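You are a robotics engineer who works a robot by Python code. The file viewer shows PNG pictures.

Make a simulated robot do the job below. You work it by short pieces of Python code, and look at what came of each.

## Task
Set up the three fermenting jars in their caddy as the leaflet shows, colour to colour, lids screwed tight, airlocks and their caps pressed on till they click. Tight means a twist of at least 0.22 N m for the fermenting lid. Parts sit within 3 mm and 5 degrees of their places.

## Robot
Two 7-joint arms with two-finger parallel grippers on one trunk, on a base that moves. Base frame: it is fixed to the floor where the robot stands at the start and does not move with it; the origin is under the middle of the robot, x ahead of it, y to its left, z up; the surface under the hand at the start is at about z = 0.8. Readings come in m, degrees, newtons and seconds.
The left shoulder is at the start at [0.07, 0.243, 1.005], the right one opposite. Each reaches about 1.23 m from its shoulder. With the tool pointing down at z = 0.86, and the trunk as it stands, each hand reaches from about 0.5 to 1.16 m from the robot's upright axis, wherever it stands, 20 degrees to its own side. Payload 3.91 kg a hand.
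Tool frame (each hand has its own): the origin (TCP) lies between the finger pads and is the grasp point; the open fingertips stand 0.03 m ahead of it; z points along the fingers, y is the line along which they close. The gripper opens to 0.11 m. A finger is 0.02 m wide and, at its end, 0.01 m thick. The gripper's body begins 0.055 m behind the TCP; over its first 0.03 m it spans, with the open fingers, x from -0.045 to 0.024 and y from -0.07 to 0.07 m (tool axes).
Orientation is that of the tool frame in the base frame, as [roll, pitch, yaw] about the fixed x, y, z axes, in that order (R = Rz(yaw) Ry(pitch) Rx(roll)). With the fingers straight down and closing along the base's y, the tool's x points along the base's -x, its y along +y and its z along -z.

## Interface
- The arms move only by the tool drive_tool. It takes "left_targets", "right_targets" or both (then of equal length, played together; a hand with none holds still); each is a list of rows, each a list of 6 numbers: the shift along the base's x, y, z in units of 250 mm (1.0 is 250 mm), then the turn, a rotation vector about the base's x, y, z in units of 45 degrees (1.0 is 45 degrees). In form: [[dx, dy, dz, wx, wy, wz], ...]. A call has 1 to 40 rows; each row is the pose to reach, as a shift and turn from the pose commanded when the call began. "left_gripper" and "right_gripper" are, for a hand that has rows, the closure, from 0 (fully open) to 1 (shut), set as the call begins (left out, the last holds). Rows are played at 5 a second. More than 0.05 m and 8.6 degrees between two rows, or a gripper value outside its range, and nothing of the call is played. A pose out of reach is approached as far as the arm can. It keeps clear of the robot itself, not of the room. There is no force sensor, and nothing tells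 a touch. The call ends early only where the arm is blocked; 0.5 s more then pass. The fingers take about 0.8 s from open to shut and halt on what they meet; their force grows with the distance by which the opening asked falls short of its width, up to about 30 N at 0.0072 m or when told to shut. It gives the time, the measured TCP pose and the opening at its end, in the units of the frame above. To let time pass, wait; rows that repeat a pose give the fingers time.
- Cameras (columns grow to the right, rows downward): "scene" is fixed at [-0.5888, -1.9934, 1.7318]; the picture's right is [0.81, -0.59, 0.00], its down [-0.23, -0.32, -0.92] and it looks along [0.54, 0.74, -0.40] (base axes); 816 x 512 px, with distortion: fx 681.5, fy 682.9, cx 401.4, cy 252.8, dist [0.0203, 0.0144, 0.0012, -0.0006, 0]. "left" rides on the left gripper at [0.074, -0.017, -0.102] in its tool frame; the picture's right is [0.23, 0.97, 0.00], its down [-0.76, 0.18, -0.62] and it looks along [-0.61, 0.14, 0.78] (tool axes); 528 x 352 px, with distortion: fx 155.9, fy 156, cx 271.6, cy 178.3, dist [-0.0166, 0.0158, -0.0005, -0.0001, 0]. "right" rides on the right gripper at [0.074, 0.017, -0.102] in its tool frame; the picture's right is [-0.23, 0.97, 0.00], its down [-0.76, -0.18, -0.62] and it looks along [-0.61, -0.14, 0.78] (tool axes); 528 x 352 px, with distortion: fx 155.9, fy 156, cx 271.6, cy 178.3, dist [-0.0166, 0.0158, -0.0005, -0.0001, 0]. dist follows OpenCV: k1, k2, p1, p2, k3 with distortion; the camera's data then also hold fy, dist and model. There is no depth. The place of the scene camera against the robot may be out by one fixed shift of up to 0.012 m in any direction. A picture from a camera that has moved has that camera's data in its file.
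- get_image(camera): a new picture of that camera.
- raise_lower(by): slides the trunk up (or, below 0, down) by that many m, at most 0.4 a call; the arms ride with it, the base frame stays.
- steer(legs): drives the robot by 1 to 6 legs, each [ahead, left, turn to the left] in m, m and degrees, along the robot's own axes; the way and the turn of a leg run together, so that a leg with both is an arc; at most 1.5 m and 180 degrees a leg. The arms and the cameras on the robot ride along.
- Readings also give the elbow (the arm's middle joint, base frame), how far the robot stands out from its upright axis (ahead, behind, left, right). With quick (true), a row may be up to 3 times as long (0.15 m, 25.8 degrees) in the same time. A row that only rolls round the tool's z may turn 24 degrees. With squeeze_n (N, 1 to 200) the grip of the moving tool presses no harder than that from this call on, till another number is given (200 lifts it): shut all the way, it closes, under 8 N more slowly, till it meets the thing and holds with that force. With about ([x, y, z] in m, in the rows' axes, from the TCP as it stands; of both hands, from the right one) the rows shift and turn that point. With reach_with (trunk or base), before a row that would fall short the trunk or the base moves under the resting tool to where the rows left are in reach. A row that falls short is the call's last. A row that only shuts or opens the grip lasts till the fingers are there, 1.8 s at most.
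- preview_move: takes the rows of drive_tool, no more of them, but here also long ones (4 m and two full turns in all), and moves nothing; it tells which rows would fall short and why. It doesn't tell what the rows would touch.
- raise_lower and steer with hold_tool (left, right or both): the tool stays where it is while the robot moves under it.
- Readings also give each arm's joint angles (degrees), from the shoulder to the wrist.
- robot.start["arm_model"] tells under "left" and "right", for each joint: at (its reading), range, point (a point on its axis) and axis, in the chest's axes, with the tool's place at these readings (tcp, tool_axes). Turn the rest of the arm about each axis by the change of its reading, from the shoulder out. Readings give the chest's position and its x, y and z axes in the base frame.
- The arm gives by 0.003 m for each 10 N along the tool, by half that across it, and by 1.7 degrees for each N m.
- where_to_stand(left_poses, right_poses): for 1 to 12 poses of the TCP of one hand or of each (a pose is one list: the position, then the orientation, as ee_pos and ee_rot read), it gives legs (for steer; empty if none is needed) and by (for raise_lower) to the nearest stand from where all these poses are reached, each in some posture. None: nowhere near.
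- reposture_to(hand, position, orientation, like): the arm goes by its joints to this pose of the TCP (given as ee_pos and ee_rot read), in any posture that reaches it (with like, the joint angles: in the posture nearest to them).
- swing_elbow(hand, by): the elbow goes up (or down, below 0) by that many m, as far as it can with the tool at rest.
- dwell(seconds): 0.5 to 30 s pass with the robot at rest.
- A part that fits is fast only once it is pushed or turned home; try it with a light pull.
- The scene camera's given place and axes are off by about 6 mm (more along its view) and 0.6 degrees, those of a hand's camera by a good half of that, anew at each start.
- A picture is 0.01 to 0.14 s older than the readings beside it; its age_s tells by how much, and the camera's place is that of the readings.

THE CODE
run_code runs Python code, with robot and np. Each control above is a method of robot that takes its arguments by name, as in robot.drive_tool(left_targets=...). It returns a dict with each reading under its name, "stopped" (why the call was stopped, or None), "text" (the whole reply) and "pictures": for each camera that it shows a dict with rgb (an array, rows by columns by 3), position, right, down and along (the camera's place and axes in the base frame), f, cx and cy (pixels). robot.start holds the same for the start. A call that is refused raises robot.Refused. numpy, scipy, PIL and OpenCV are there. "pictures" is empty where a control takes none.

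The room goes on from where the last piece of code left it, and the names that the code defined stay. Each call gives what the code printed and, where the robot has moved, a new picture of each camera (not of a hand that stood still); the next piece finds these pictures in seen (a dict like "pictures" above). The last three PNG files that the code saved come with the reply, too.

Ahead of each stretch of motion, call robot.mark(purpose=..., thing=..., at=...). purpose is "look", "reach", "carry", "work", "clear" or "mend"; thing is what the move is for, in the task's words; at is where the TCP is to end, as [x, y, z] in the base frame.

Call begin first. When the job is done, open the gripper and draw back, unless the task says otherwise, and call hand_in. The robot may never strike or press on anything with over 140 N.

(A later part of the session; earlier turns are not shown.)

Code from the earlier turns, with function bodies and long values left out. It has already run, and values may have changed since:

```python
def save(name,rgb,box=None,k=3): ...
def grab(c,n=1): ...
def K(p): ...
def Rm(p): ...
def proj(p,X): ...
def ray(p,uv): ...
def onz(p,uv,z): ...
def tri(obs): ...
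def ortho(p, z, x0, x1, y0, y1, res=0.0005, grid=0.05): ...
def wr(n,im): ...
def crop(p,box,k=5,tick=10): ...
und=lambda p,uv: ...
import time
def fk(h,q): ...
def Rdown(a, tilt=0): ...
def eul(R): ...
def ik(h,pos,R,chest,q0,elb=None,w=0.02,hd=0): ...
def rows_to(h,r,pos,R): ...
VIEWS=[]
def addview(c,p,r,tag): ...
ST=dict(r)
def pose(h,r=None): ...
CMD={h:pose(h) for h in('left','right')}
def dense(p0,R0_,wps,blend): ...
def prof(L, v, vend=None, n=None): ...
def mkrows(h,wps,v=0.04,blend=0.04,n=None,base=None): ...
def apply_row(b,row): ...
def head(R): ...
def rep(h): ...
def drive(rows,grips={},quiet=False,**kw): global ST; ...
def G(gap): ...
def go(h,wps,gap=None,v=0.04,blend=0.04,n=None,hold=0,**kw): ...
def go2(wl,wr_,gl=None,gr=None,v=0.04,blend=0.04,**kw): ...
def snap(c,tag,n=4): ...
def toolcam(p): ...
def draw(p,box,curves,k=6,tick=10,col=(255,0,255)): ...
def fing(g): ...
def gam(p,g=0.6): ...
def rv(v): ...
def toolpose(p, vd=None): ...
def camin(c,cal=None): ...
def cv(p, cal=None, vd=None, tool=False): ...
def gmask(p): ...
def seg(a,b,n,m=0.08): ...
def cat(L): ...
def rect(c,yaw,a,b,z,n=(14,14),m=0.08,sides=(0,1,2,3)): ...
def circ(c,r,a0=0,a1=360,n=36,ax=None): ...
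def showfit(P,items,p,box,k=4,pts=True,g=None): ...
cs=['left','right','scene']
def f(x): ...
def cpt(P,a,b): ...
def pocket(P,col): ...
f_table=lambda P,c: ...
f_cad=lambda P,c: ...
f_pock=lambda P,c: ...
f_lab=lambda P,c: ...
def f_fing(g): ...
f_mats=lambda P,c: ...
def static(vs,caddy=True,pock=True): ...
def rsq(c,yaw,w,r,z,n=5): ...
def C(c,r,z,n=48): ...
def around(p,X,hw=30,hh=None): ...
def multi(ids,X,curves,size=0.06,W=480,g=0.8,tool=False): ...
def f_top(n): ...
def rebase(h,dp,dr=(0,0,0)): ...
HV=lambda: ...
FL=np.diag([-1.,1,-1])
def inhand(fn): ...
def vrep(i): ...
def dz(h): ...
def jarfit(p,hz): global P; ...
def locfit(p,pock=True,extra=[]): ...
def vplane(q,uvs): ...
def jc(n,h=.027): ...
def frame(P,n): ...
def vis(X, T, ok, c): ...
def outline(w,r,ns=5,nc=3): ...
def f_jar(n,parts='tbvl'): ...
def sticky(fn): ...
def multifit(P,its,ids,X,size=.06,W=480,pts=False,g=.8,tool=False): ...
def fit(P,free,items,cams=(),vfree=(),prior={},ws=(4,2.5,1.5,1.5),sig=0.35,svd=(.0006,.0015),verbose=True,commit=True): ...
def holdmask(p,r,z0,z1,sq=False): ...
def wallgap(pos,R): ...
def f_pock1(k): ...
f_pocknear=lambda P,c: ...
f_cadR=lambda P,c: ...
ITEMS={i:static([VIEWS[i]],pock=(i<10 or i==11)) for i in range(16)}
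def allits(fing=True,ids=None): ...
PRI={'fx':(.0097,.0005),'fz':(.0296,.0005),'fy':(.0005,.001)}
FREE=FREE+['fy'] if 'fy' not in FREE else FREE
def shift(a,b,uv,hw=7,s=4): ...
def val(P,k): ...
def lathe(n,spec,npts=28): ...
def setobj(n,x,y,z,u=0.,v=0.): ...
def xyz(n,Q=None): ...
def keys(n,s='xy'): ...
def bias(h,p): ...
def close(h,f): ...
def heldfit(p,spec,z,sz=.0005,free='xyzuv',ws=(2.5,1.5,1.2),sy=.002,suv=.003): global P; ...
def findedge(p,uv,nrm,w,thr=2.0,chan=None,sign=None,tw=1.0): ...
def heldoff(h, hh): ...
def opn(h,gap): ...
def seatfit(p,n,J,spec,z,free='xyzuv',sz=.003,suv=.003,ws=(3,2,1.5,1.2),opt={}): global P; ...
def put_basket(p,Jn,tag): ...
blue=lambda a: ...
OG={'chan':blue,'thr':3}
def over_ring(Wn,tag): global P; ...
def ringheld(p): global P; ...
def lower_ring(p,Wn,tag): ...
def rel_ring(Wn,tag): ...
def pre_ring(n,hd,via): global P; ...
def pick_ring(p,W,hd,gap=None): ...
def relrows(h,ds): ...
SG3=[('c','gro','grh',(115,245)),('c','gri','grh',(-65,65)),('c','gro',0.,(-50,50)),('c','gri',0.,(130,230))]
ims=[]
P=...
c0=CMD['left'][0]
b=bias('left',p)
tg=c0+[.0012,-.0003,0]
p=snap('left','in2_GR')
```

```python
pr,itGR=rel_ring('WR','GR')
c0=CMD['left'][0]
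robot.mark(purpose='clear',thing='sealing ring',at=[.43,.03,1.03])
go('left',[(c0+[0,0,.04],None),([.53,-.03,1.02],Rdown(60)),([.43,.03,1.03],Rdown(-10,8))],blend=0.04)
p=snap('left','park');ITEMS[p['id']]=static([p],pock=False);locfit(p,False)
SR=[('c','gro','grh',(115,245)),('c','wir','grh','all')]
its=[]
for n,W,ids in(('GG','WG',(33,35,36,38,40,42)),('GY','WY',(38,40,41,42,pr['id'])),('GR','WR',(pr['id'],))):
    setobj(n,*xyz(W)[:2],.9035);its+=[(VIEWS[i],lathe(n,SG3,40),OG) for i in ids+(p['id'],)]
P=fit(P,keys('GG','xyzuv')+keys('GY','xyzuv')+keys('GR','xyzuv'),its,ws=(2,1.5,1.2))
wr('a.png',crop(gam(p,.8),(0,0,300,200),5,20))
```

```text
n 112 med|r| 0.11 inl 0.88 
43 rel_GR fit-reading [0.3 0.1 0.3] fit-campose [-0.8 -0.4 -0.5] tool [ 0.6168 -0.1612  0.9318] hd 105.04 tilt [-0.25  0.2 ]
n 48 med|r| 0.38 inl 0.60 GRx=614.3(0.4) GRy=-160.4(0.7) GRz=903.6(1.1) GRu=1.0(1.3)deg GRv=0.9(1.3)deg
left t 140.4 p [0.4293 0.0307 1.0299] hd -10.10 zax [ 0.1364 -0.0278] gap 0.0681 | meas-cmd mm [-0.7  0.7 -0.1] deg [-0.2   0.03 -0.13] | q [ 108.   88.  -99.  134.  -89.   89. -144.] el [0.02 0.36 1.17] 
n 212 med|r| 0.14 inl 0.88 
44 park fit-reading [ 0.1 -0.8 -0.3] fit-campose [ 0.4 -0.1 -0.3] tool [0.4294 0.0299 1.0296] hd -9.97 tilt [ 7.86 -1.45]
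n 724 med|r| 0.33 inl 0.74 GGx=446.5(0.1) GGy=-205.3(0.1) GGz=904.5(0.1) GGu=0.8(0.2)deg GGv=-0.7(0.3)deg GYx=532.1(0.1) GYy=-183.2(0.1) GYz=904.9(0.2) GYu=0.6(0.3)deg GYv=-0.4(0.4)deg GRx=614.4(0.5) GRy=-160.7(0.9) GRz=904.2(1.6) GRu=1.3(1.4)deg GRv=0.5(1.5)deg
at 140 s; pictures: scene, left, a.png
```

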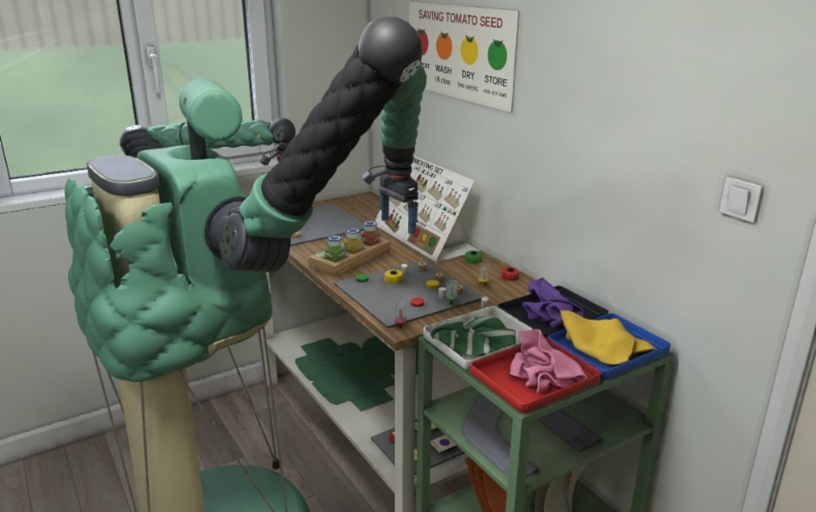

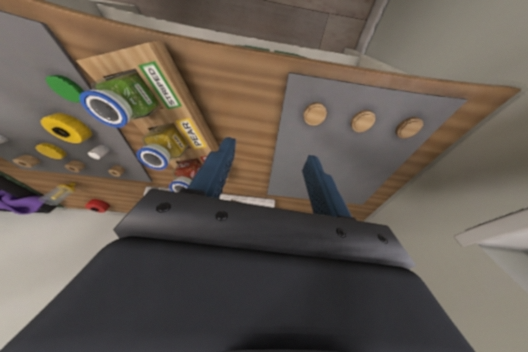

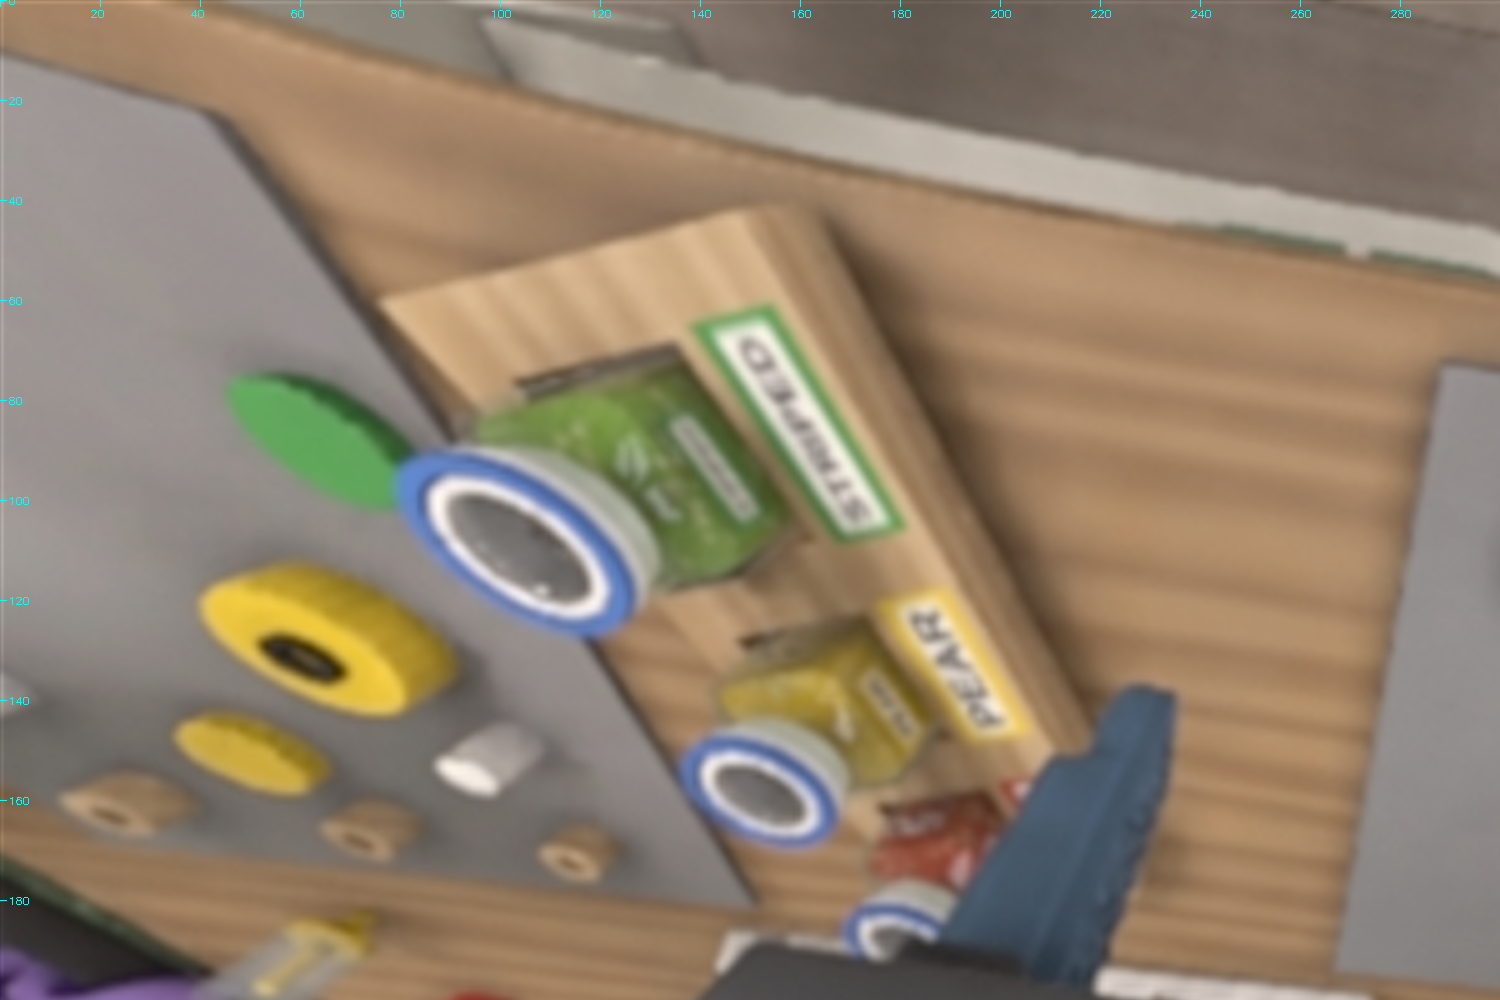

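```python
V=lambda i:cv(VIEWS[i])
print('Ylid grommet',tri([(V(0),(393.2,271.8)),(V(2),(364,131.3)),(V(44),(60.5,131.8)),(V(9),(85.5,120.5))]))
print('Glid grommet',tri([(V(0),(473,252.3)),(V(12),(84,215.5))]))
print('Rlid grommet',tri([(V(0),(510,269)),(V(1),(42,74.5))]))
print('leaflet TR',tri([(V(0),(473.5,180)),(V(1),(62,163))]))
print('leaflet BR',tri([(V(0),(436.3,261)),(V(1),(152.5,43.8)),(V(6),(63.5,83.7))]))
print('plate',onz(V(0),[[464.5,242.3],[479,250],[437,261]],.801))
wr('a.png',np.vstack([multi([0,4,9,44],[.53,-.41,.825],[],.045,400),multi([0,12,13,6],[.84,-.44,.815],[],.06,400),multi([0,3,44,9],[.85,-.6,.815],[],.06,400)]))
```

```text
Ylid grommet (array([ 0.5387, -0.4076,  0.8355]), [array([0. , 0.3]), array([ 0.4, -0.1]), array([0. , 0.1]), array([-0.8,  0.1])])
Glid grommet (array([ 0.86  , -0.4217,  0.8268]), [array([-0.1,  0.4]), array([-0.5,  0.7])])
Rlid grommet (array([ 0.865 , -0.5939,  0.8281]), [array([-0.1,  0.1]), array([-0.2,  0.2])])
leaflet TR (array([ 0.8929, -0.3725,  1.0649]), [array([ 0.1, -0.1]), array([ 0.3, -0.3])])
leaflet BR (array([ 0.7455, -0.3657,  0.8045]), [array([-0.3,  0.2]), array([-0.1,  0.2]), array([-0.5,  0.3])])
plate [[ 0.9404 -0.2874  0.801 ]
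 [ 0.9349 -0.3714  0.801 ]
 [ 0.7546 -0.36    0.801 ]]
at 140 s; pictures: a.png
```

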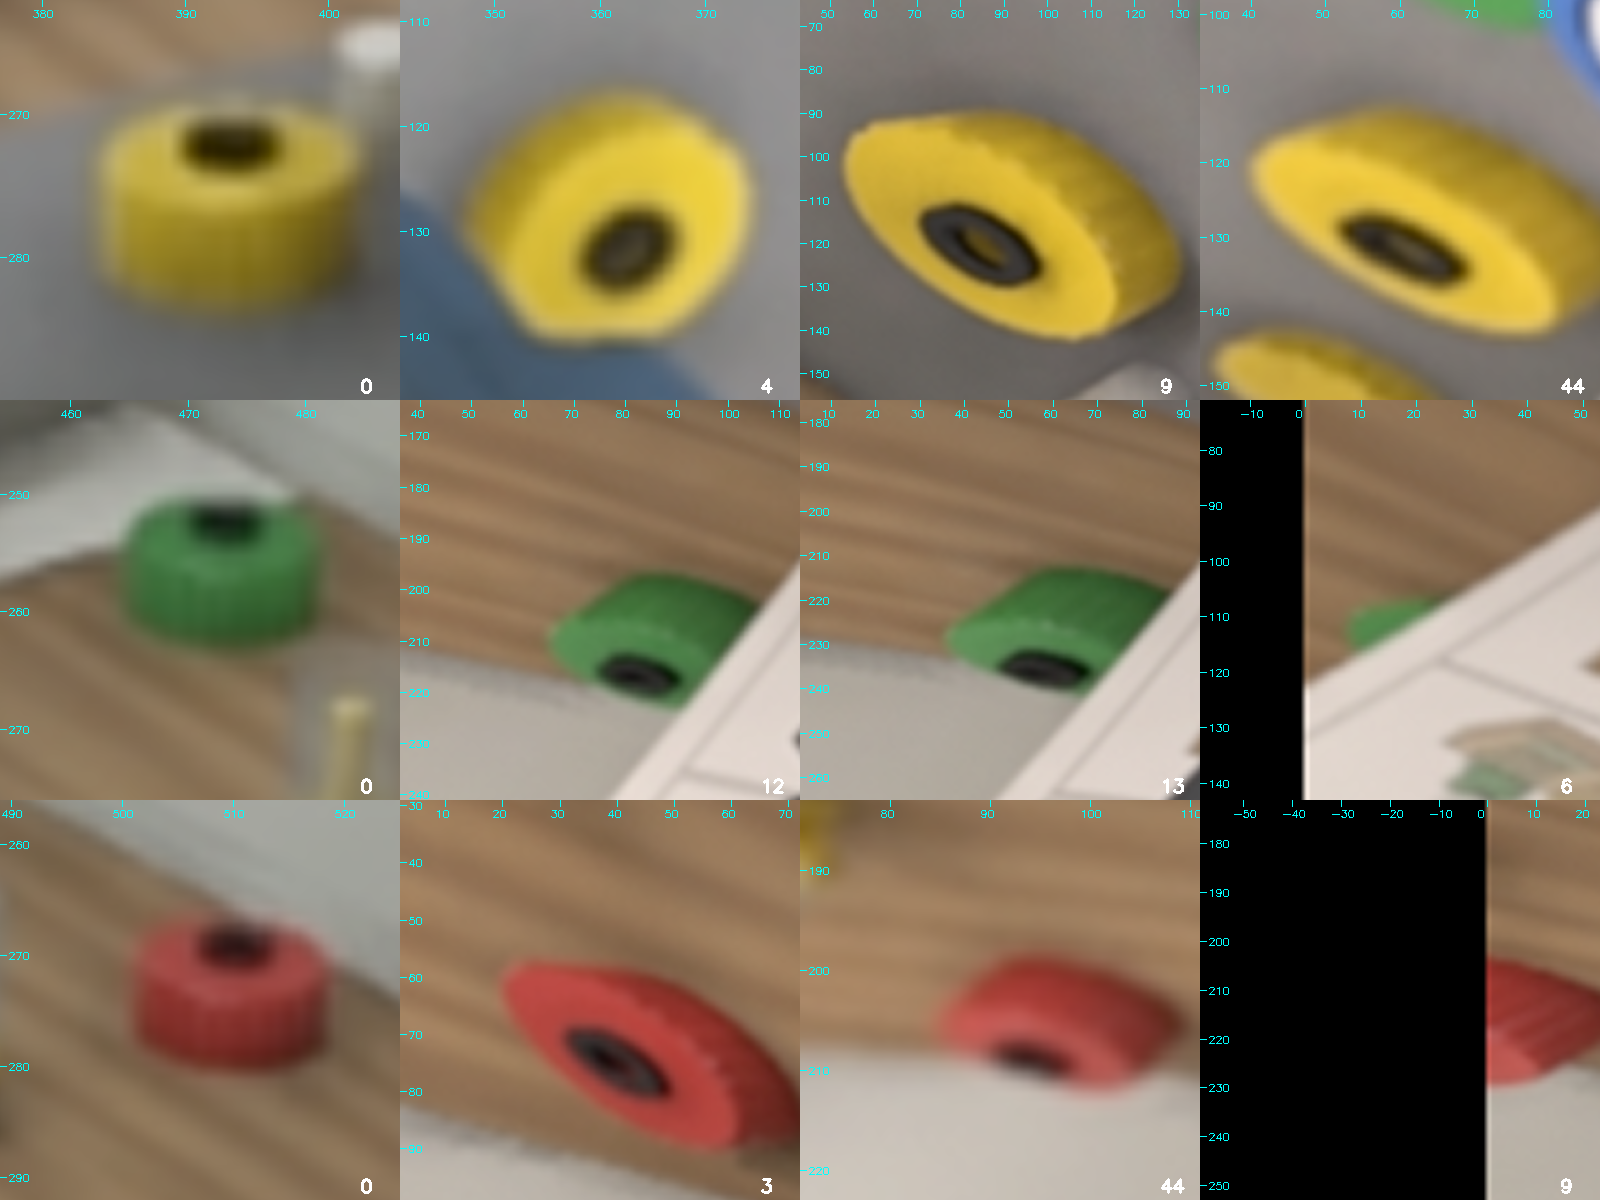

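```python
P.update(lr=.0285,lh=.025,lgr=.0115,lgh=.028,lhr=.005)
SL=[('c','lr','lh','all'),('c','lr',0.,'near'),('s','lr',0.,'lr','lh'),('c','lgr','lgh',(70,290)),('c','lgr','lh',(-60,60))]
setobj('LY',.5387,-.4076,P['zm']+.0005);setobj('LG',.860,-.4217,.8);setobj('LR',.865,-.594,.8)
itL=[(VIEWS[i],lathe('LY',SL),{}) for i in(0,2,4,9,10,44)]+[(VIEWS[i],lathe('LG',SL),{}) for i in(0,)]+[(VIEWS[i],lathe('LG',SL[3:]),{}) for i in(12,13)]+[(VIEWS[i],lathe('LR',SL),{}) for i in(0,1,3,44)]
P=fit(P,keys('LY','xyz')+keys('LG')+keys('LR')+['lr','lh','lgr','lgh'],itL,ws=(3,2,1.5,1.2))
wr('a.png',np.vstack([multifit(P,itL,[0,4,9,44],xyz('LY')+[0,0,.015],.045,400),np.hstack([multifit(P,itL,[0,12],xyz('LG')+[0,0,.015],.045,400),multifit(P,itL,[0,3],xyz('LR')+[0,0,.015],.045,400)])]))
ch=np.array(ST['chest position'])+[.0077,-.0046,-.0064]
print(ch,ST['right_joint angles'])
q=np.array([100,30,100,110,-90,-82,0.])
for nm,pos,a in(('LY',[.5387,-.4076,.84],20),('LYup',[.52,-.45,1.05],20),('JY',[.532,-.183,.93],230),('JY',[.532,-.183,.93],-80),('JG',[.446,-.206,.93],90),('JR',[.615,-.16,.93],90),('JRup',[.615,-.16,1.03],90),('LG',[.86,-.42,.835],86),('LR',[.865,-.594,.835],0),('AR',[.38,-.66,.88],60),('bell',[.65,-.7,.85],60)):
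    for e in(1.15,1.3):
        qq,el,err=ik('right',pos,Rdown(a),ch,q,e);print(nm,a,np.round(qq),np.round(el,2),round(err,4))
print(robot.preview_move(right_targets=mkrows('right',[([.5387,-.4076,.9],Rdown(0)),([.532,-.183,.96],None)]))['text'])
```

```text
n 822 med|r| 0.24 inl 0.83 LYx=538.9(0.1) LYy=-407.7(0.1) LYz=807.4(0.2) LGx=860.5(0.4) LGy=-422.2(0.3) LRx=866.4(0.2) LRy=-593.5(0.2) lr=27.7(0.1) lh=24.8(0.2) lgr=10.8(0.1) lgh=30.3(0.2)
[-0.0852 -0.4223  1.1496] [-17.3, 146.5, 27.0, 136.6, 131.0, -53.2, 55.5]
LY 20 [ 111.  -23.  147.   99. -103.  -88.  -79.] [ 0.46 -0.47  1.31] 0.2201
LY 20 [ 111.  -23.  147.   99. -103.  -88.  -79.] [ 0.46 -0.47  1.31] 0.2201
LYup 20 [ 138.  -23.  147.  115. -111.  -88.  -81.] [ 0.34 -0.47  1.51] 0.204
LYup 20 [ 138.  -23.  147.  115. -111.  -88.  -81.] [ 0.34 -0.47  1.51] 0.204
JY 230 [  82.  -23.  147.    2. -118. -115.  157.] [ 0.48 -0.47  1.05] 0.277
JY 230 [  82.  -23.  147.    2. -118. -115.  157.] [ 0.48 -0.47  1.05] 0.277
JY -80 [  82.  -23.  147.    2. -118. -115.  107.] [ 0.48 -0.47  1.05] 0.2769
JY -80 [  82.  -23.  147.    2. -118. -115.  107.] [ 0.48 -0.47  1.05] 0.2769
JG 90 [124. -23. 147. 133. -91. -99. 172.] [ 0.41 -0.47  1.41] 0.418
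JG 90 [124. -23. 147. 133. -91. -99. 172.] [ 0.41 -0.47  1.41] 0.418
JR 90 [100. -23. 147.  59. -87. -99. 172.] [ 0.48 -0.47  1.21] 0.3361
JR 90 [100. -23. 147.  59. -87. -99. 172.] [ 0.48 -0.47  1.21] 0.3361
JRup 90 [ 111.  -23.  147.   66.  -92. -103.  172.] [ 0.46 -0.47  1.3 ] 0.3588
JRup 90 [ 111.  -23.  147.   66.  -92. -103.  172.] [ 0.46 -0.47  1.3 ] 0.3588
LG 86 [105. -23. 147.  75. -72. -59. 172.] [ 0.47 -0.47  1.25] 0.1255
LG 86 [105. -23. 147.  75. -72. -59. 172.] [ 0.47 -0.47  1.25] 0.1255
LR 0 [ 108.  -23.  147.   67. -131.  -58.  -22.] [ 0.47 -0.47  1.28] 0.007
LR 0 [ 108.  -23.  147.   67. -131.  -58.  -22.] [ 0.47 -0.47  1.28] 0.007
AR 60 [126. -23. 147. 144. -72. -59. 172.] [ 0.4  -0.47  1.42] 0.0737
AR 60 [126. -23. 147. 144. -72. -59. 172.] [ 0.4  -0.47  1.42] 0.0737
bell 60 [120. -23. 147. 119. -59. -47. 172.] [ 0.43 -0.47  1.38] 0.0665
bell 60 [120. -23. 147. 119. -59. -47. 172.] [ 0.43 -0.47  1.38] 0.0665
right hand would fall short: row 8, 9, 10, 11, 12, 13, 14, 15, 16, 17 (row 8: joint 1, 2 at its end (1 is at the shoulder); short by 0.033 m and 0.0 degrees; another posture of the arm reaches the last pose; with reach_with the robot looks for a place from which the rows are in reach)
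at 140 s; pictures: scene, a.png
```

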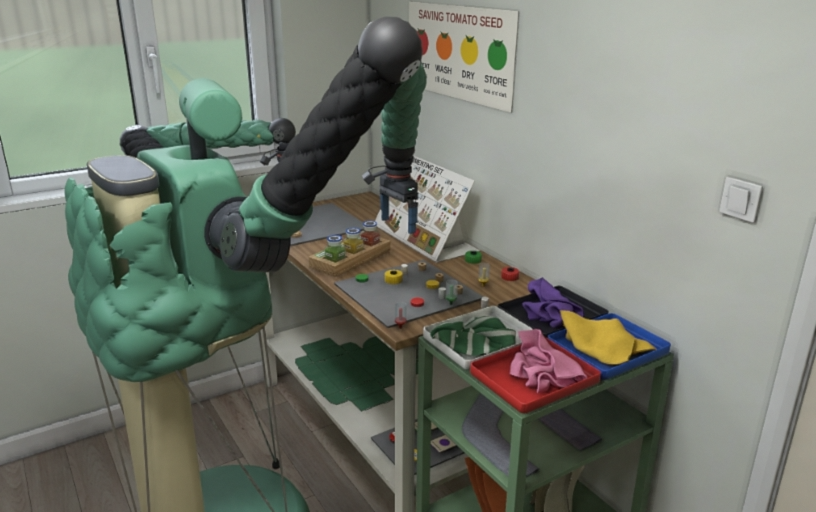

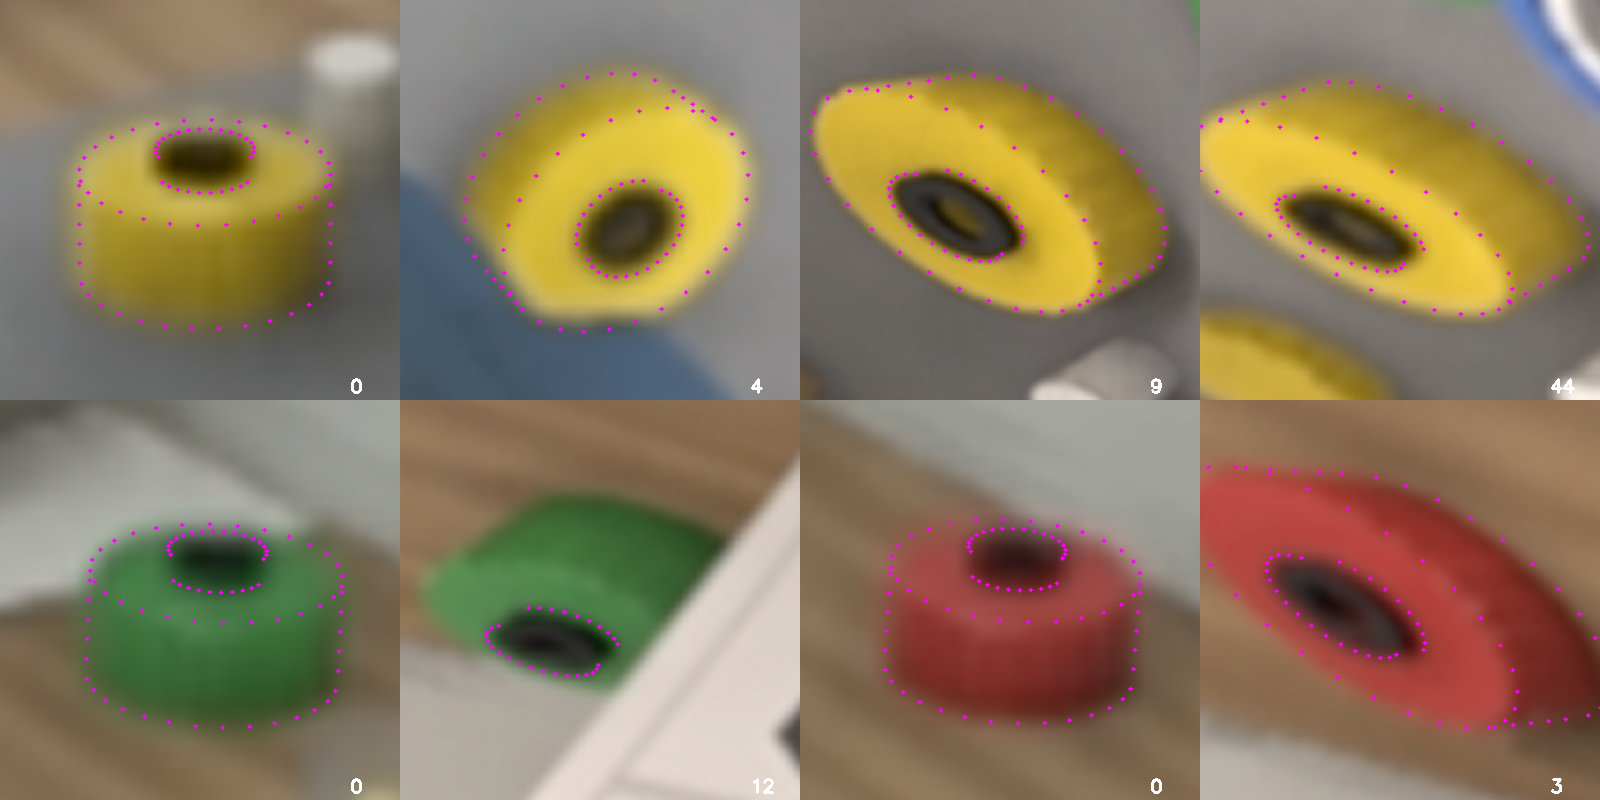

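```python
q=np.array([100,30,-100,110,90,-82,0.])
for nm,pos,a in(('LY',[.5387,-.4076,.84],20),('LYup',[.52,-.45,1.05],20),('JY',[.532,-.183,.93],230),('JY',[.532,-.183,.93],-80),('JG',[.446,-.206,.93],90),('JR',[.615,-.16,.93],90),('JRup',[.615,-.16,1.03],90),('LG',[.86,-.42,.835],86),('LR',[.865,-.594,.835],0),('AR',[.38,-.66,.88],60),('bell',[.65,-.7,.85],60)):
    for e in(1.15,1.3):
        qq,el,err=ik('right',pos,Rdown(a),ch,q,e);print(nm,a,np.round(qq),np.round(el,2),round(err,4))
# joint-space path check
q0=np.array(ST['right_joint angles']);q1,_,_=ik('right',[.52,-.45,1.05],Rdown(40),ch,q,1.3)
for s in np.linspace(0,1,9):
    pp,RR,pts=fk('right',q0+(q1-q0)*s);print(np.round(pp+ch,2),np.round(RR[:,2],2),np.round(pts[3]+ch,2))
print(q1)
```

```text
LY 20 [  90.   29. -105.  114.   85.  -76.   66.] [ 0.47 -0.89  1.15] 0.0
LY 20 [ 109.   21. -126.  114.   96.  -57.   66.] [ 0.47 -0.82  1.3 ] 0.0
LYup 20 [  88.   34.  -78.  120.   95. -100.   66.] [ 0.44 -0.94  1.15] 0.0
LYup 20 [ 109.   35. -101.  120.  104.  -82.   63.] [ 0.42 -0.94  1.3 ] 0.0
JY 230 [  90.    6.  -93.   99.   90.  -87. -137.] [ 0.52 -0.68  1.15] 0.0
JY 230 [ 107.    2. -111.   99.  105.  -68. -140.] [ 0.5  -0.65  1.3 ] 0.0
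JY -80 [ 100.    5. -104.   99.   99.  -75.  172.] [ 0.51 -0.67  1.24] 0.0001
JY -80 [ 107.    2. -111.   99.  105.  -68.  170.] [ 0.5  -0.65  1.3 ] 0.0
JG 90 [ 90.   8. -93. 111.  89. -87.  13.] [ 0.52 -0.7   1.15] 0.0
JG 90 [ 107.    5. -109.  111.  101.  -68.   11.] [ 0.5  -0.67  1.3 ] 0.0
JR 90 [ 90.   3. -93.  86.  90. -87.  -7.] [ 0.52 -0.65  1.15] 0.0
JR 90 [ 107.   -2. -114.   86.  111.  -67.  -10.] [ 0.5  -0.61  1.3 ] 0.0
JRup 90 [ 89.   2. -81.  86.  89. -98.  -7.] [ 0.52 -0.65  1.15] 0.0
JRup 90 [ 106.    2. -103.   86.  108.  -79.   -9.] [ 0.5  -0.64  1.3 ] 0.0
LG 86 [  91.   14. -107.   64.   99.  -75.  -38.] [ 0.51 -0.76  1.15] 0.0
LG 86 [ 108.    1. -147.   64.  141.  -55.  -50.] [ 0.5  -0.65  1.29] 0.0
LR 0 [  91.   28. -107.   69.   97.  -75.   41.] [ 0.47 -0.88  1.15] 0.0
LR 0 [ 109.   15. -147.   69.  134.  -54.   30.] [ 0.49 -0.78  1.3 ] 0.0
AR 60 [  91.   65. -104.  142.   80.  -82.   18.] [ 0.24 -1.13  1.15] 0.0
AR 60 [ 121.   55. -138.  142.   84.  -63.   21.] [ 0.27 -1.09  1.3 ] 0.0
bell 60 [  90.   53. -103.  107.   87.  -78.   -6.] [ 0.33 -1.07  1.15] 0.0
bell 60 [ 114.   44. -137.  107.  101.  -58.   -8.] [ 0.36 -1.02  1.3 ] 0.0
[ 0.41 -0.62  1.12] [ 0.01 -0.   -1.  ] [ 0.14 -0.94  1.58]
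[ 0.42 -0.74  1.16] [ 0.14  0.11 -0.98] [ 0.02 -1.05  1.52]
[ 0.41 -0.83  1.16] [ 0.22  0.26 -0.94] [-0.05 -1.14  1.41]
[ 0.42 -0.86  1.12] [ 0.23  0.43 -0.87] [-0.05 -1.19  1.28]
[ 0.46 -0.82  1.07] [ 0.17  0.56 -0.81] [ 0.01 -1.2   1.16]
[ 0.49 -0.73  1.05] [ 0.05  0.61 -0.79] [ 0.13 -1.18  1.1 ]
[ 0.52 -0.62  1.04] [-0.07  0.54 -0.84] [ 0.25 -1.12  1.11]
[ 0.52 -0.51  1.05] [-0.1   0.32 -0.94] [ 0.36 -1.04  1.18]
[ 0.52 -0.45  1.05] [-0.  0. -1.] [ 0.42 -0.94  1.3 ]
[ 108.9046   34.56   -101.1817  119.6444  103.849   -82.0818   42.5908]
at 140 s; pictures: none, as the robot has not moved
```

```python
robot.mark(purpose='reach',thing='yellow fermenting lid',at=[P['LYx'],P['LYy'],.845])
pos=[.53,-.43,1.03];q1,_,_=ik('right',pos,Rdown(38),ch,q,1.25);print(q1)
r=robot.reposture_to(hand='right',position=pos,orientation=[float(x) for x in eul(Rdown(38))],like=[float(x) for x in q1]);ST=dict(r)
CMD['right']=(np.array(pos),Rdown(38));rep('right');rep('left')
p=snap('right','overLY');ITEMS[p['id']]=static([p],pock=False);locfit(p,False)
wr('a.png',showfit(P,ITEMS[p['id']]+[(p,lathe('LY',SL),{})],p,(0,0,528,240),3,False))
```

```text
[101.8818  32.7759 -95.7406 117.7683  99.5843 -85.8497  46.1439]
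Traceback (most recent call last):
  File "code69", line 4, in <module>
    r=robot.reposture_to(hand='right',position=pos,orientation=[float(x) for x in eul(Rdown(38))],like=[float(x) for x in q1]);ST=dict(r)
Refused: it found no way there; nothing moved
at 140 s; pictures: scene
```

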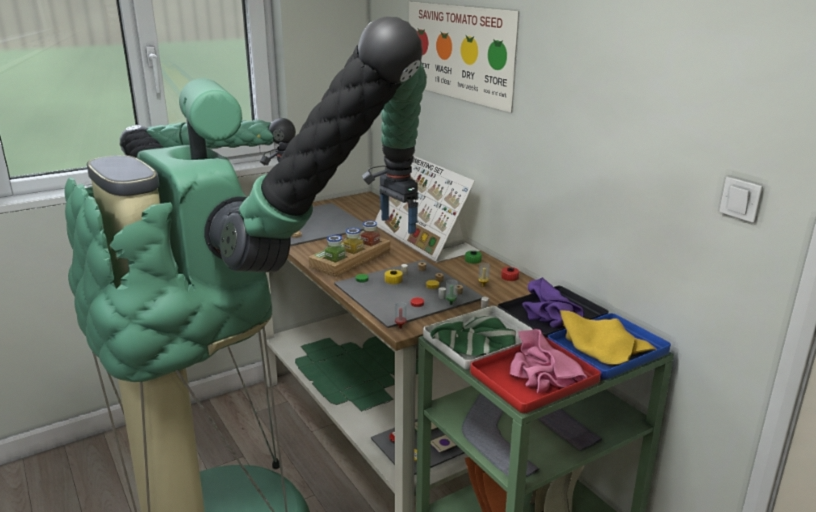

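```python
def dev(q1):
    ps=np.array([fk('right',q0+(q1-q0)*s)[0]+ch for s in np.linspace(0,1,21)]);a,b=ps[0],ps[-1];t=np.clip((ps-a)@(b-a)/((b-a)@(b-a)),0,1)
    return np.linalg.norm(ps-a-t[:,None]*(b-a),axis=1).max(),min(a[2],b[2])-ps[:,2].min(),ps[:,0].max()
opts=[]
for pos in([.45,-.55,1.08],[.5,-.62,1.08],[.55,-.62,1.08],[.45,-.66,1.1],[.55,-.7,1.08],[.45,-.75,1.1],[.6,-.6,1.08],[.5,-.55,1.05]):
    for e in(1.2,1.3,1.4):
        q1,el,err=ik('right',pos,Rdown(38),ch,q,e);d=dev(q1);opts.append((d[0],pos,q1));print(pos,e,np.round(q1),np.round(d,3))
```

```text
[0.45, -0.55, 1.08] 1.2 [ 96.  48. -81. 131. 102. -97.  46.] [0.227 0.02  0.45 ]
[0.45, -0.55, 1.08] 1.3 [ 113.   48. -100.  131.  106.  -85.   43.] [0.228 0.011 0.45 ]
[0.45, -0.55, 1.08] 1.4 [ 129.   44. -118.  131.  112.  -73.   39.] [0.225 0.004 0.45 ]
[0.5, -0.62, 1.08] 1.2 [ 97.  55. -83. 126. 101. -97.  35.] [0.254 0.022 0.5  ]
[0.5, -0.62, 1.08] 1.3 [ 116.   54. -106.  126.  106.  -85.   32.] [0.256 0.021 0.5  ]
[0.5, -0.62, 1.08] 1.4 [ 133.   48. -126.  126.  112.  -73.   28.] [0.25 0.02 0.5 ]
[0.55, -0.62, 1.08] 1.2 [ 96.  52. -84. 120.  99. -97.  30.] [0.272 0.027 0.55 ]
[0.55, -0.62, 1.08] 1.3 [ 115.   51. -106.  120.  105.  -85.   28.] [0.271 0.028 0.55 ]
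[0.55, -0.62, 1.08] 1.4 [ 131.   46. -126.  120.  113.  -73.   24.] [0.263 0.029 0.55 ]
[0.45, -0.66, 1.1] 1.2 [ 98.  61. -80. 132. 104. -99.  34.] [0.221 0.021 0.45 ]
[0.45, -0.66, 1.1] 1.3 [ 121.   60. -107.  132.  108.  -88.   31.] [0.228 0.023 0.45 ]
[0.45, -0.66, 1.1] 1.4 [ 141.   55. -130.  132.  114.  -76.   26.] [0.223 0.024 0.45 ]
[0.55, -0.7, 1.08] 1.2 [ 98.  60. -86. 120.  99. -97.  22.] [0.257 0.025 0.55 ]
[0.55, -0.7, 1.08] 1.3 [ 120.   58. -113.  120.  105.  -85.   20.] [0.26  0.032 0.55 ]
[0.55, -0.7, 1.08] 1.4 [ 138.   52. -135.  120.  113.  -73.   16.] [0.25 0.04 0.55]
[0.45, -0.75, 1.1] 1.2 [102.  71. -85. 131. 104. -99.  23.] [0.172 0.019 0.45 ]
[0.45, -0.75, 1.1] 1.3 [ 135.   69. -123.  131.  108.  -88.   20.] [0.182 0.031 0.45 ]
[0.45, -0.75, 1.1] 1.4 [ 154.   60. -147.  131.  113.  -76.   15.] [0.169 0.039 0.45 ]
[0.6, -0.6, 1.08] 1.2 [ 96.  48. -85. 113.  98. -97.  28.] [0.289 0.035 0.6  ]
[0.6, -0.6, 1.08] 1.3 [ 113.   47. -105.  113.  105.  -85.   26.] [0.285 0.035 0.6  ]
[0.6, -0.6, 1.08] 1.4 [ 128.   42. -125.  113.  114.  -73.   21.] [0.274 0.037 0.6  ]
[0.5, -0.55, 1.05] 1.2 [ 96.  47. -86. 126.  99. -94.  41.] [0.244 0.015 0.5  ]
[0.5, -0.55, 1.05] 1.3 [ 112.   46. -105.  126.  104.  -82.   39.] [0.242 0.008 0.5  ]
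[0.5, -0.55, 1.05] 1.4 [ 128.   41. -123.  126.  110.  -70.   35.] [0.237 0.006 0.5  ]
at 140 s; pictures: none, as the robot has not moved
```

```python
done=False
for pos,e in(([.46,-.45,1.06],1.3),([.42,-.52,1.08],1.3),([.40,-.58,1.09],1.3),([.41,-.64,1.1],1.25),([.43,-.70,1.1],1.22),([.45,-.75,1.1],1.2),([.42,-.78,1.1],1.2)):
    q1,el,err=ik('right',pos,Rdown(38),ch,q,e)
    try:
        r=robot.reposture_to(hand='right',position=pos,orientation=[float(x) for x in eul(Rdown(38))],like=[float(x) for x in q1]);done=True;print(pos,dev(q1));break
    except robot.Refused as ex: print(pos,np.round(dev(q1),3),ex)
if done:
    ST=dict(r);CMD['right']=(np.array(pos),Rdown(38));rep('right');rep('left')
```

```text
[0.46, -0.45, 1.06] [0.221 0.001 0.472] it found no way there; nothing moved
[0.42, -0.52, 1.08] (np.float64(0.21625831025723546), np.float64(0.006243664786238057), np.float64(0.4268268718305234))
right t 149.9 p [ 0.4182 -0.5199  1.0815] hd 37.80 zax [-0.0038 -0.0008] gap 0.1101 | meas-cmd mm [-1.8  0.1  1.5] deg [-0.04  0.22 -0.2 ] | q [109.  45. -94. 134. 106. -87.  50.] el [ 0.35 -1.02  1.29] 
left t 149.9 p [0.4299 0.031  1.0296] hd -10.00 zax [ 0.1365 -0.0276] gap 0.0681 | meas-cmd mm [-0.1  1.  -0.4] deg [-0.2   0.03 -0.03] | q [ 107.   88.  -98.  134.  -88.   89. -144.] el [0.02 0.36 1.17]
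at 150 s; pictures: scene, right
```

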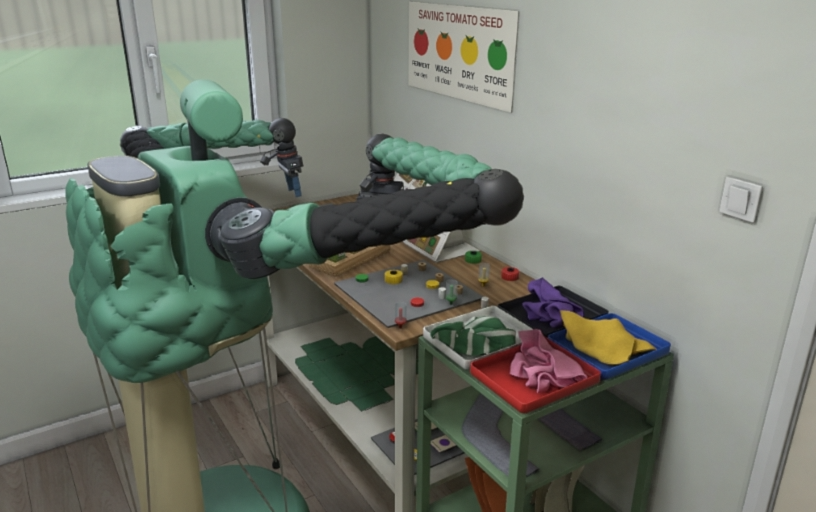

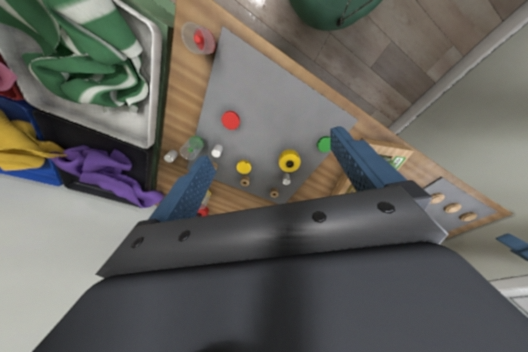

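```python
p=snap('right','overR');ITEMS[p['id']]=static([p],caddy=False);locfit(p,False)
go('right',[([P['LYx'],P['LYy'],.96],Rdown(38)),([P['LYx'],P['LYy'],.895],None)],gap=.078,blend=.05)
p=snap('right','pre_LY');ITEMS[p['id']]=static([p],pock=False)+[(p,f_fing(p['gap']),{'tool':True,'nomask':True})];locfit(p,False)
ids=[i for i in ITEMS]
t0=time.time();P=fit(P,FREE,allits(),cams=cs,vfree=[i for i in ITEMS if VIEWS[i]['cam']!='scene'],prior=PRI,ws=(2,1.5));print(time.time()-t0)
for i in (2,4,45,46): vrep(i)
itL+=[(VIEWS[i],lathe('LY',SL),{}) for i in(45,46)]
P=fit(P,keys('LY','xyz')+['lr','lh','lgr','lgh'],itL,ws=(2,1.5,1.2))
wr('a.png',showfit(P,ITEMS[p['id']]+[(p,lathe('LY',SL),{})],p,(0,0,528,240),3,False))
wr('b.png',multifit(P,itL,[46],xyz('LY')+[0,0,.015],.05,700))
```

```text
n 185 med|r| 0.19 inl 0.89 
45 overR fit-reading [ 0.6  0.2 -0.7] fit-campose [-0.6  0.6  0.4] tool [ 0.4188 -0.5197  1.0808] hd 37.79 tilt [-0.22 -0.01]
right t 152.2 p [ 0.539 -0.408  0.895] hd 37.80 zax [-0.0003 -0.0024] gap 0.0779 | meas-cmd mm [ 0.1 -0.3  0. ] deg [-0.14  0.02 -0.2 ] | q [  96.   29. -104.  116.   89.  -78.   48.] el [ 0.46 -0.89  1.19] 
n 72 med|r| 0.13 inl 0.93 
46 pre_LY fit-reading [-0.2  0.9 -0.4] fit-campose [-0.7  1.4  1. ] tool [ 0.5388 -0.4071  0.8946] hd 37.93 tilt [-0.03 -0.15]
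n 4618 med|r| 0.12 inl 0.92 zm=807.4(0.5) t_yaw=-4.08(0.03) ma=338.1(0.3) mb=328.3(0.3) ma2=338.4(0.3) mb2=328.8(0.3) mLx=585.8(0.2) mLy=203.5(0.2) mRx=536.4(0.3) mRy=-484.5(0.2) cx=527.9(0.2) cy=-172.1(0.2) c_yaw=15.09(0.04) cz=839.7(0.5) ca=279.8(0.2) cb=119.8(0.1) pw=60.8(0.1) pp=88.1(0.1) po=-11.9(0.1) fx=9.8(0.1) fz=29.5(0.4) fy=0.7(0.1)
 cal left [-0.7  0.1 -0.8] [-0.11 -0.41  0.17] sd [0.1 0.3 0.4] [0.04 0.03 0.03]
 cal right [4.1 0.9 7.2] [ 0.46 -0.02 -0.12] sd [0.2 0.3 0.4] [0.07 0.05 0.04]
 cal scene [ 0.1  0.9 -3.7] [-0.31 -0.09  0.16] sd [2.3 2.1 3.1] [0.05 0.06 0.05]
12.367691993713379
2 start fit-reading [-0.1 -0.7  0.9] fit-campose [0.3 1.1 0.8] tool [ 0.4039 -0.6202  1.1154] hd 0.01 tilt [-0.04  0.09]
4 start2 fit-reading [0.4 0.5 1. ] fit-campose [-0.1 -0.3 -0.7] tool [ 0.4043 -0.6162  1.1152] hd 0.10 tilt [-0.1   0.02]
45 overR fit-reading [ 0.6  0.1 -0.5] fit-campose [-0.6  0.5  0.6] tool [ 0.4188 -0.5198  1.081 ] hd 37.78 tilt [-0.23  0.02]
46 pre_LY fit-reading [ 0.   0.7 -0.4] fit-campose [-0.6  1.2  1. ] tool [ 0.539  -0.4073  0.8946] hd 37.89 tilt [-0.05 -0.11]
n 978 med|r| 0.23 inl 0.85 LYx=539.1(0.1) LYy=-407.8(0.1) LYz=807.2(0.1) lr=27.7(0.1) lh=25.0(0.1) lgr=10.8(0.1) lgh=30.4(0.1)
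at 152 s; pictures: scene, right, a.png, b.png
```

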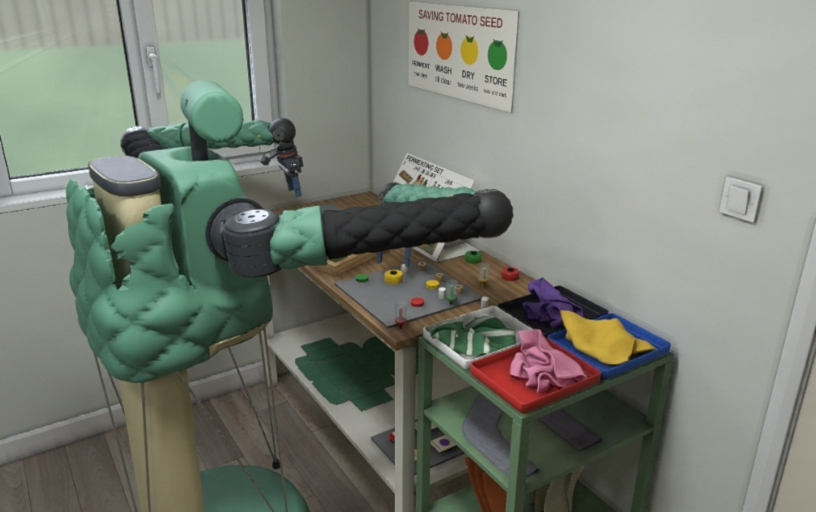

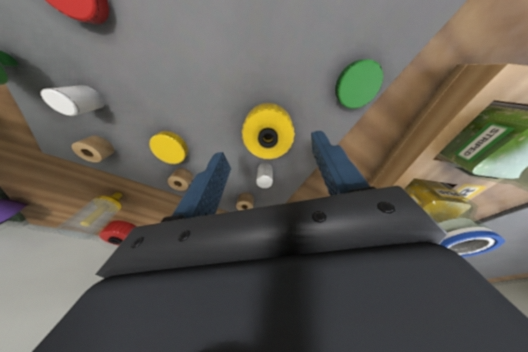

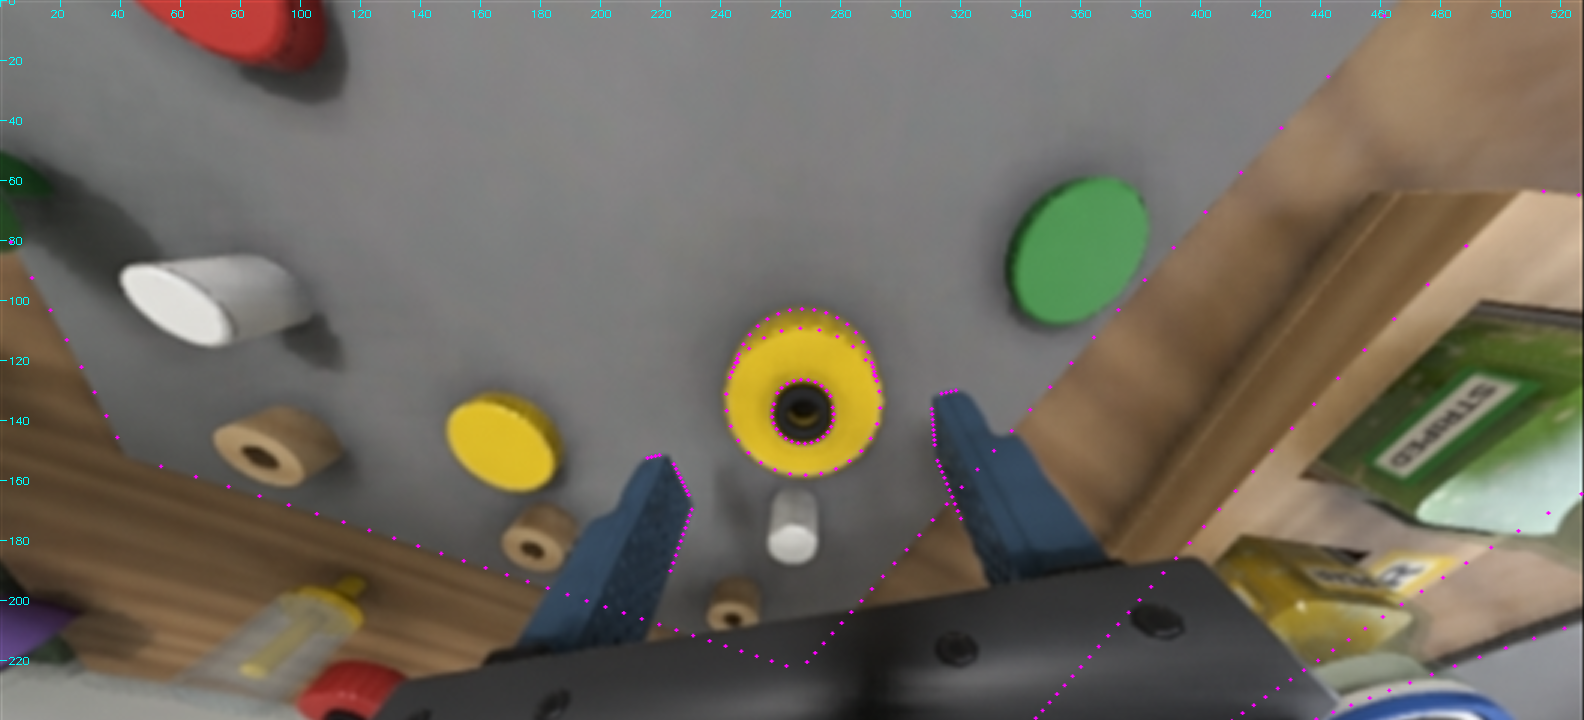

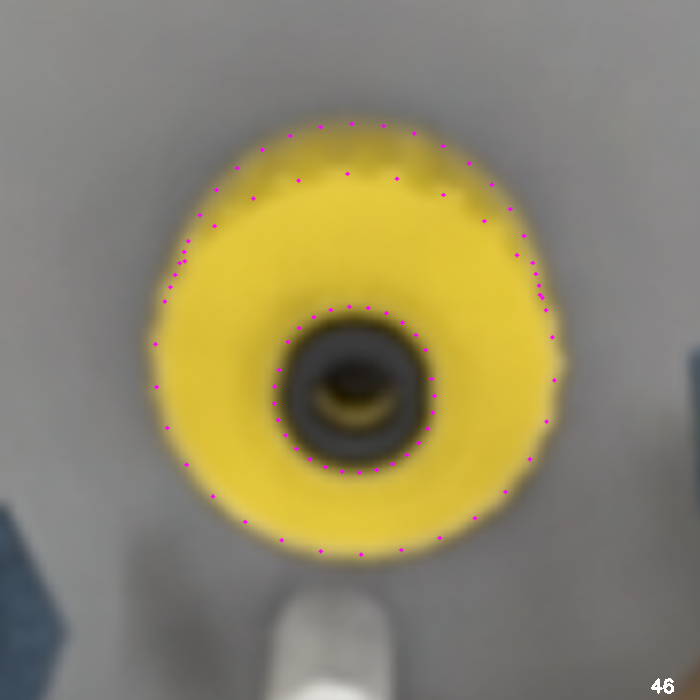

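```python
b=bias('right',p)
go('right',[(xyz('LY')+[0,0,.034]-b,None)],v=0.025)
close('right',15)
robot.mark(purpose='carry',thing='yellow fermenting lid',at=[P['WYx'],P['WYy'],0.925])
c0=CMD['right'][0];J=xyz('WY')[:2]
wps=[(c0+[0,0,.07],Rdown(45)),([.536,-.30,.975],Rdown(140)),([*J,.975],Rdown(240)),([*J,.952],Rdown(250))]
print(robot.preview_move(right_targets=mkrows('right',wps,v=.043))['text'])
go('right',wps,v=.043)
p=snap('right','pre_LYJ');holdmask(p,.029,-.035,-.003)
ITEMS[p['id']]=static([p],pock=False);t,R=locfit(p,False)
ith=heldfit(p,SL,-.034,.0006)
wr('a.png',showfit(P,ITEMS[p['id']]+ith+[(p,lathe(n,SG3,40),{}) for n in('GG','GR')],p,(60,0,500,230),3.5,False))
```

```text
right t 153.4 p [ 0.5386 -0.4076  0.8423] hd 37.80 zax [-0.0014 -0.0011] gap 0.0779 | meas-cmd mm [-0.4  0.6  0.7] deg [-0.06  0.08 -0.2 ] | q [  92.   29. -106.  115.   85.  -75.   48.] el [ 0.46 -0.89  1.16] 
right t 154.8 p [ 0.5389 -0.4081  0.8418] hd 37.90 zax [-0.0014 -0.0011] gap 0.0557 | meas-cmd mm [-0.1  0.1  0.2] deg [-0.06  0.08 -0.1 ] | q [  92.   29. -106.  115.   85.  -75.   48.] el [ 0.46 -0.89  1.16] 
right hand would fall short: row 27, 28, 29, 30, 31 (row 27: the arm would meet the robot's body; short by 0.001 m and 25.0 degrees; another posture of the arm reaches the last pose; with reach_with the robot looks for a place from which the rows are in reach)
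right t 161.7 p [ 0.5322 -0.1839  0.9524] hd -110.00 zax [0.0002 0.0055] gap 0.0557 | meas-cmd mm [ 0.3 -0.5  0.4] deg [ 0.32 -0.01  0.  ] | q [  94.    7.  -94.  100.   92.  -85. -157.] el [ 0.51 -0.69  1.19] 
n 69 med|r| 0.08 inl 0.94 
47 pre_LYJ fit-reading [-0.9  0.  -0.2] fit-campose [-0.7  1.6 -0.7] tool [ 0.5313 -0.1839  0.9522] hd -109.95 tilt [-0.01  0.23]
n 47 med|r| 0.42 inl 0.60 hx=-1.4(0.3) hy=0.4(0.3) hz=-34.2(0.4) hu=0.9(0.6)deg hv=0.2(0.7)deg
at 162 s; pictures: scene, right, a.png
```

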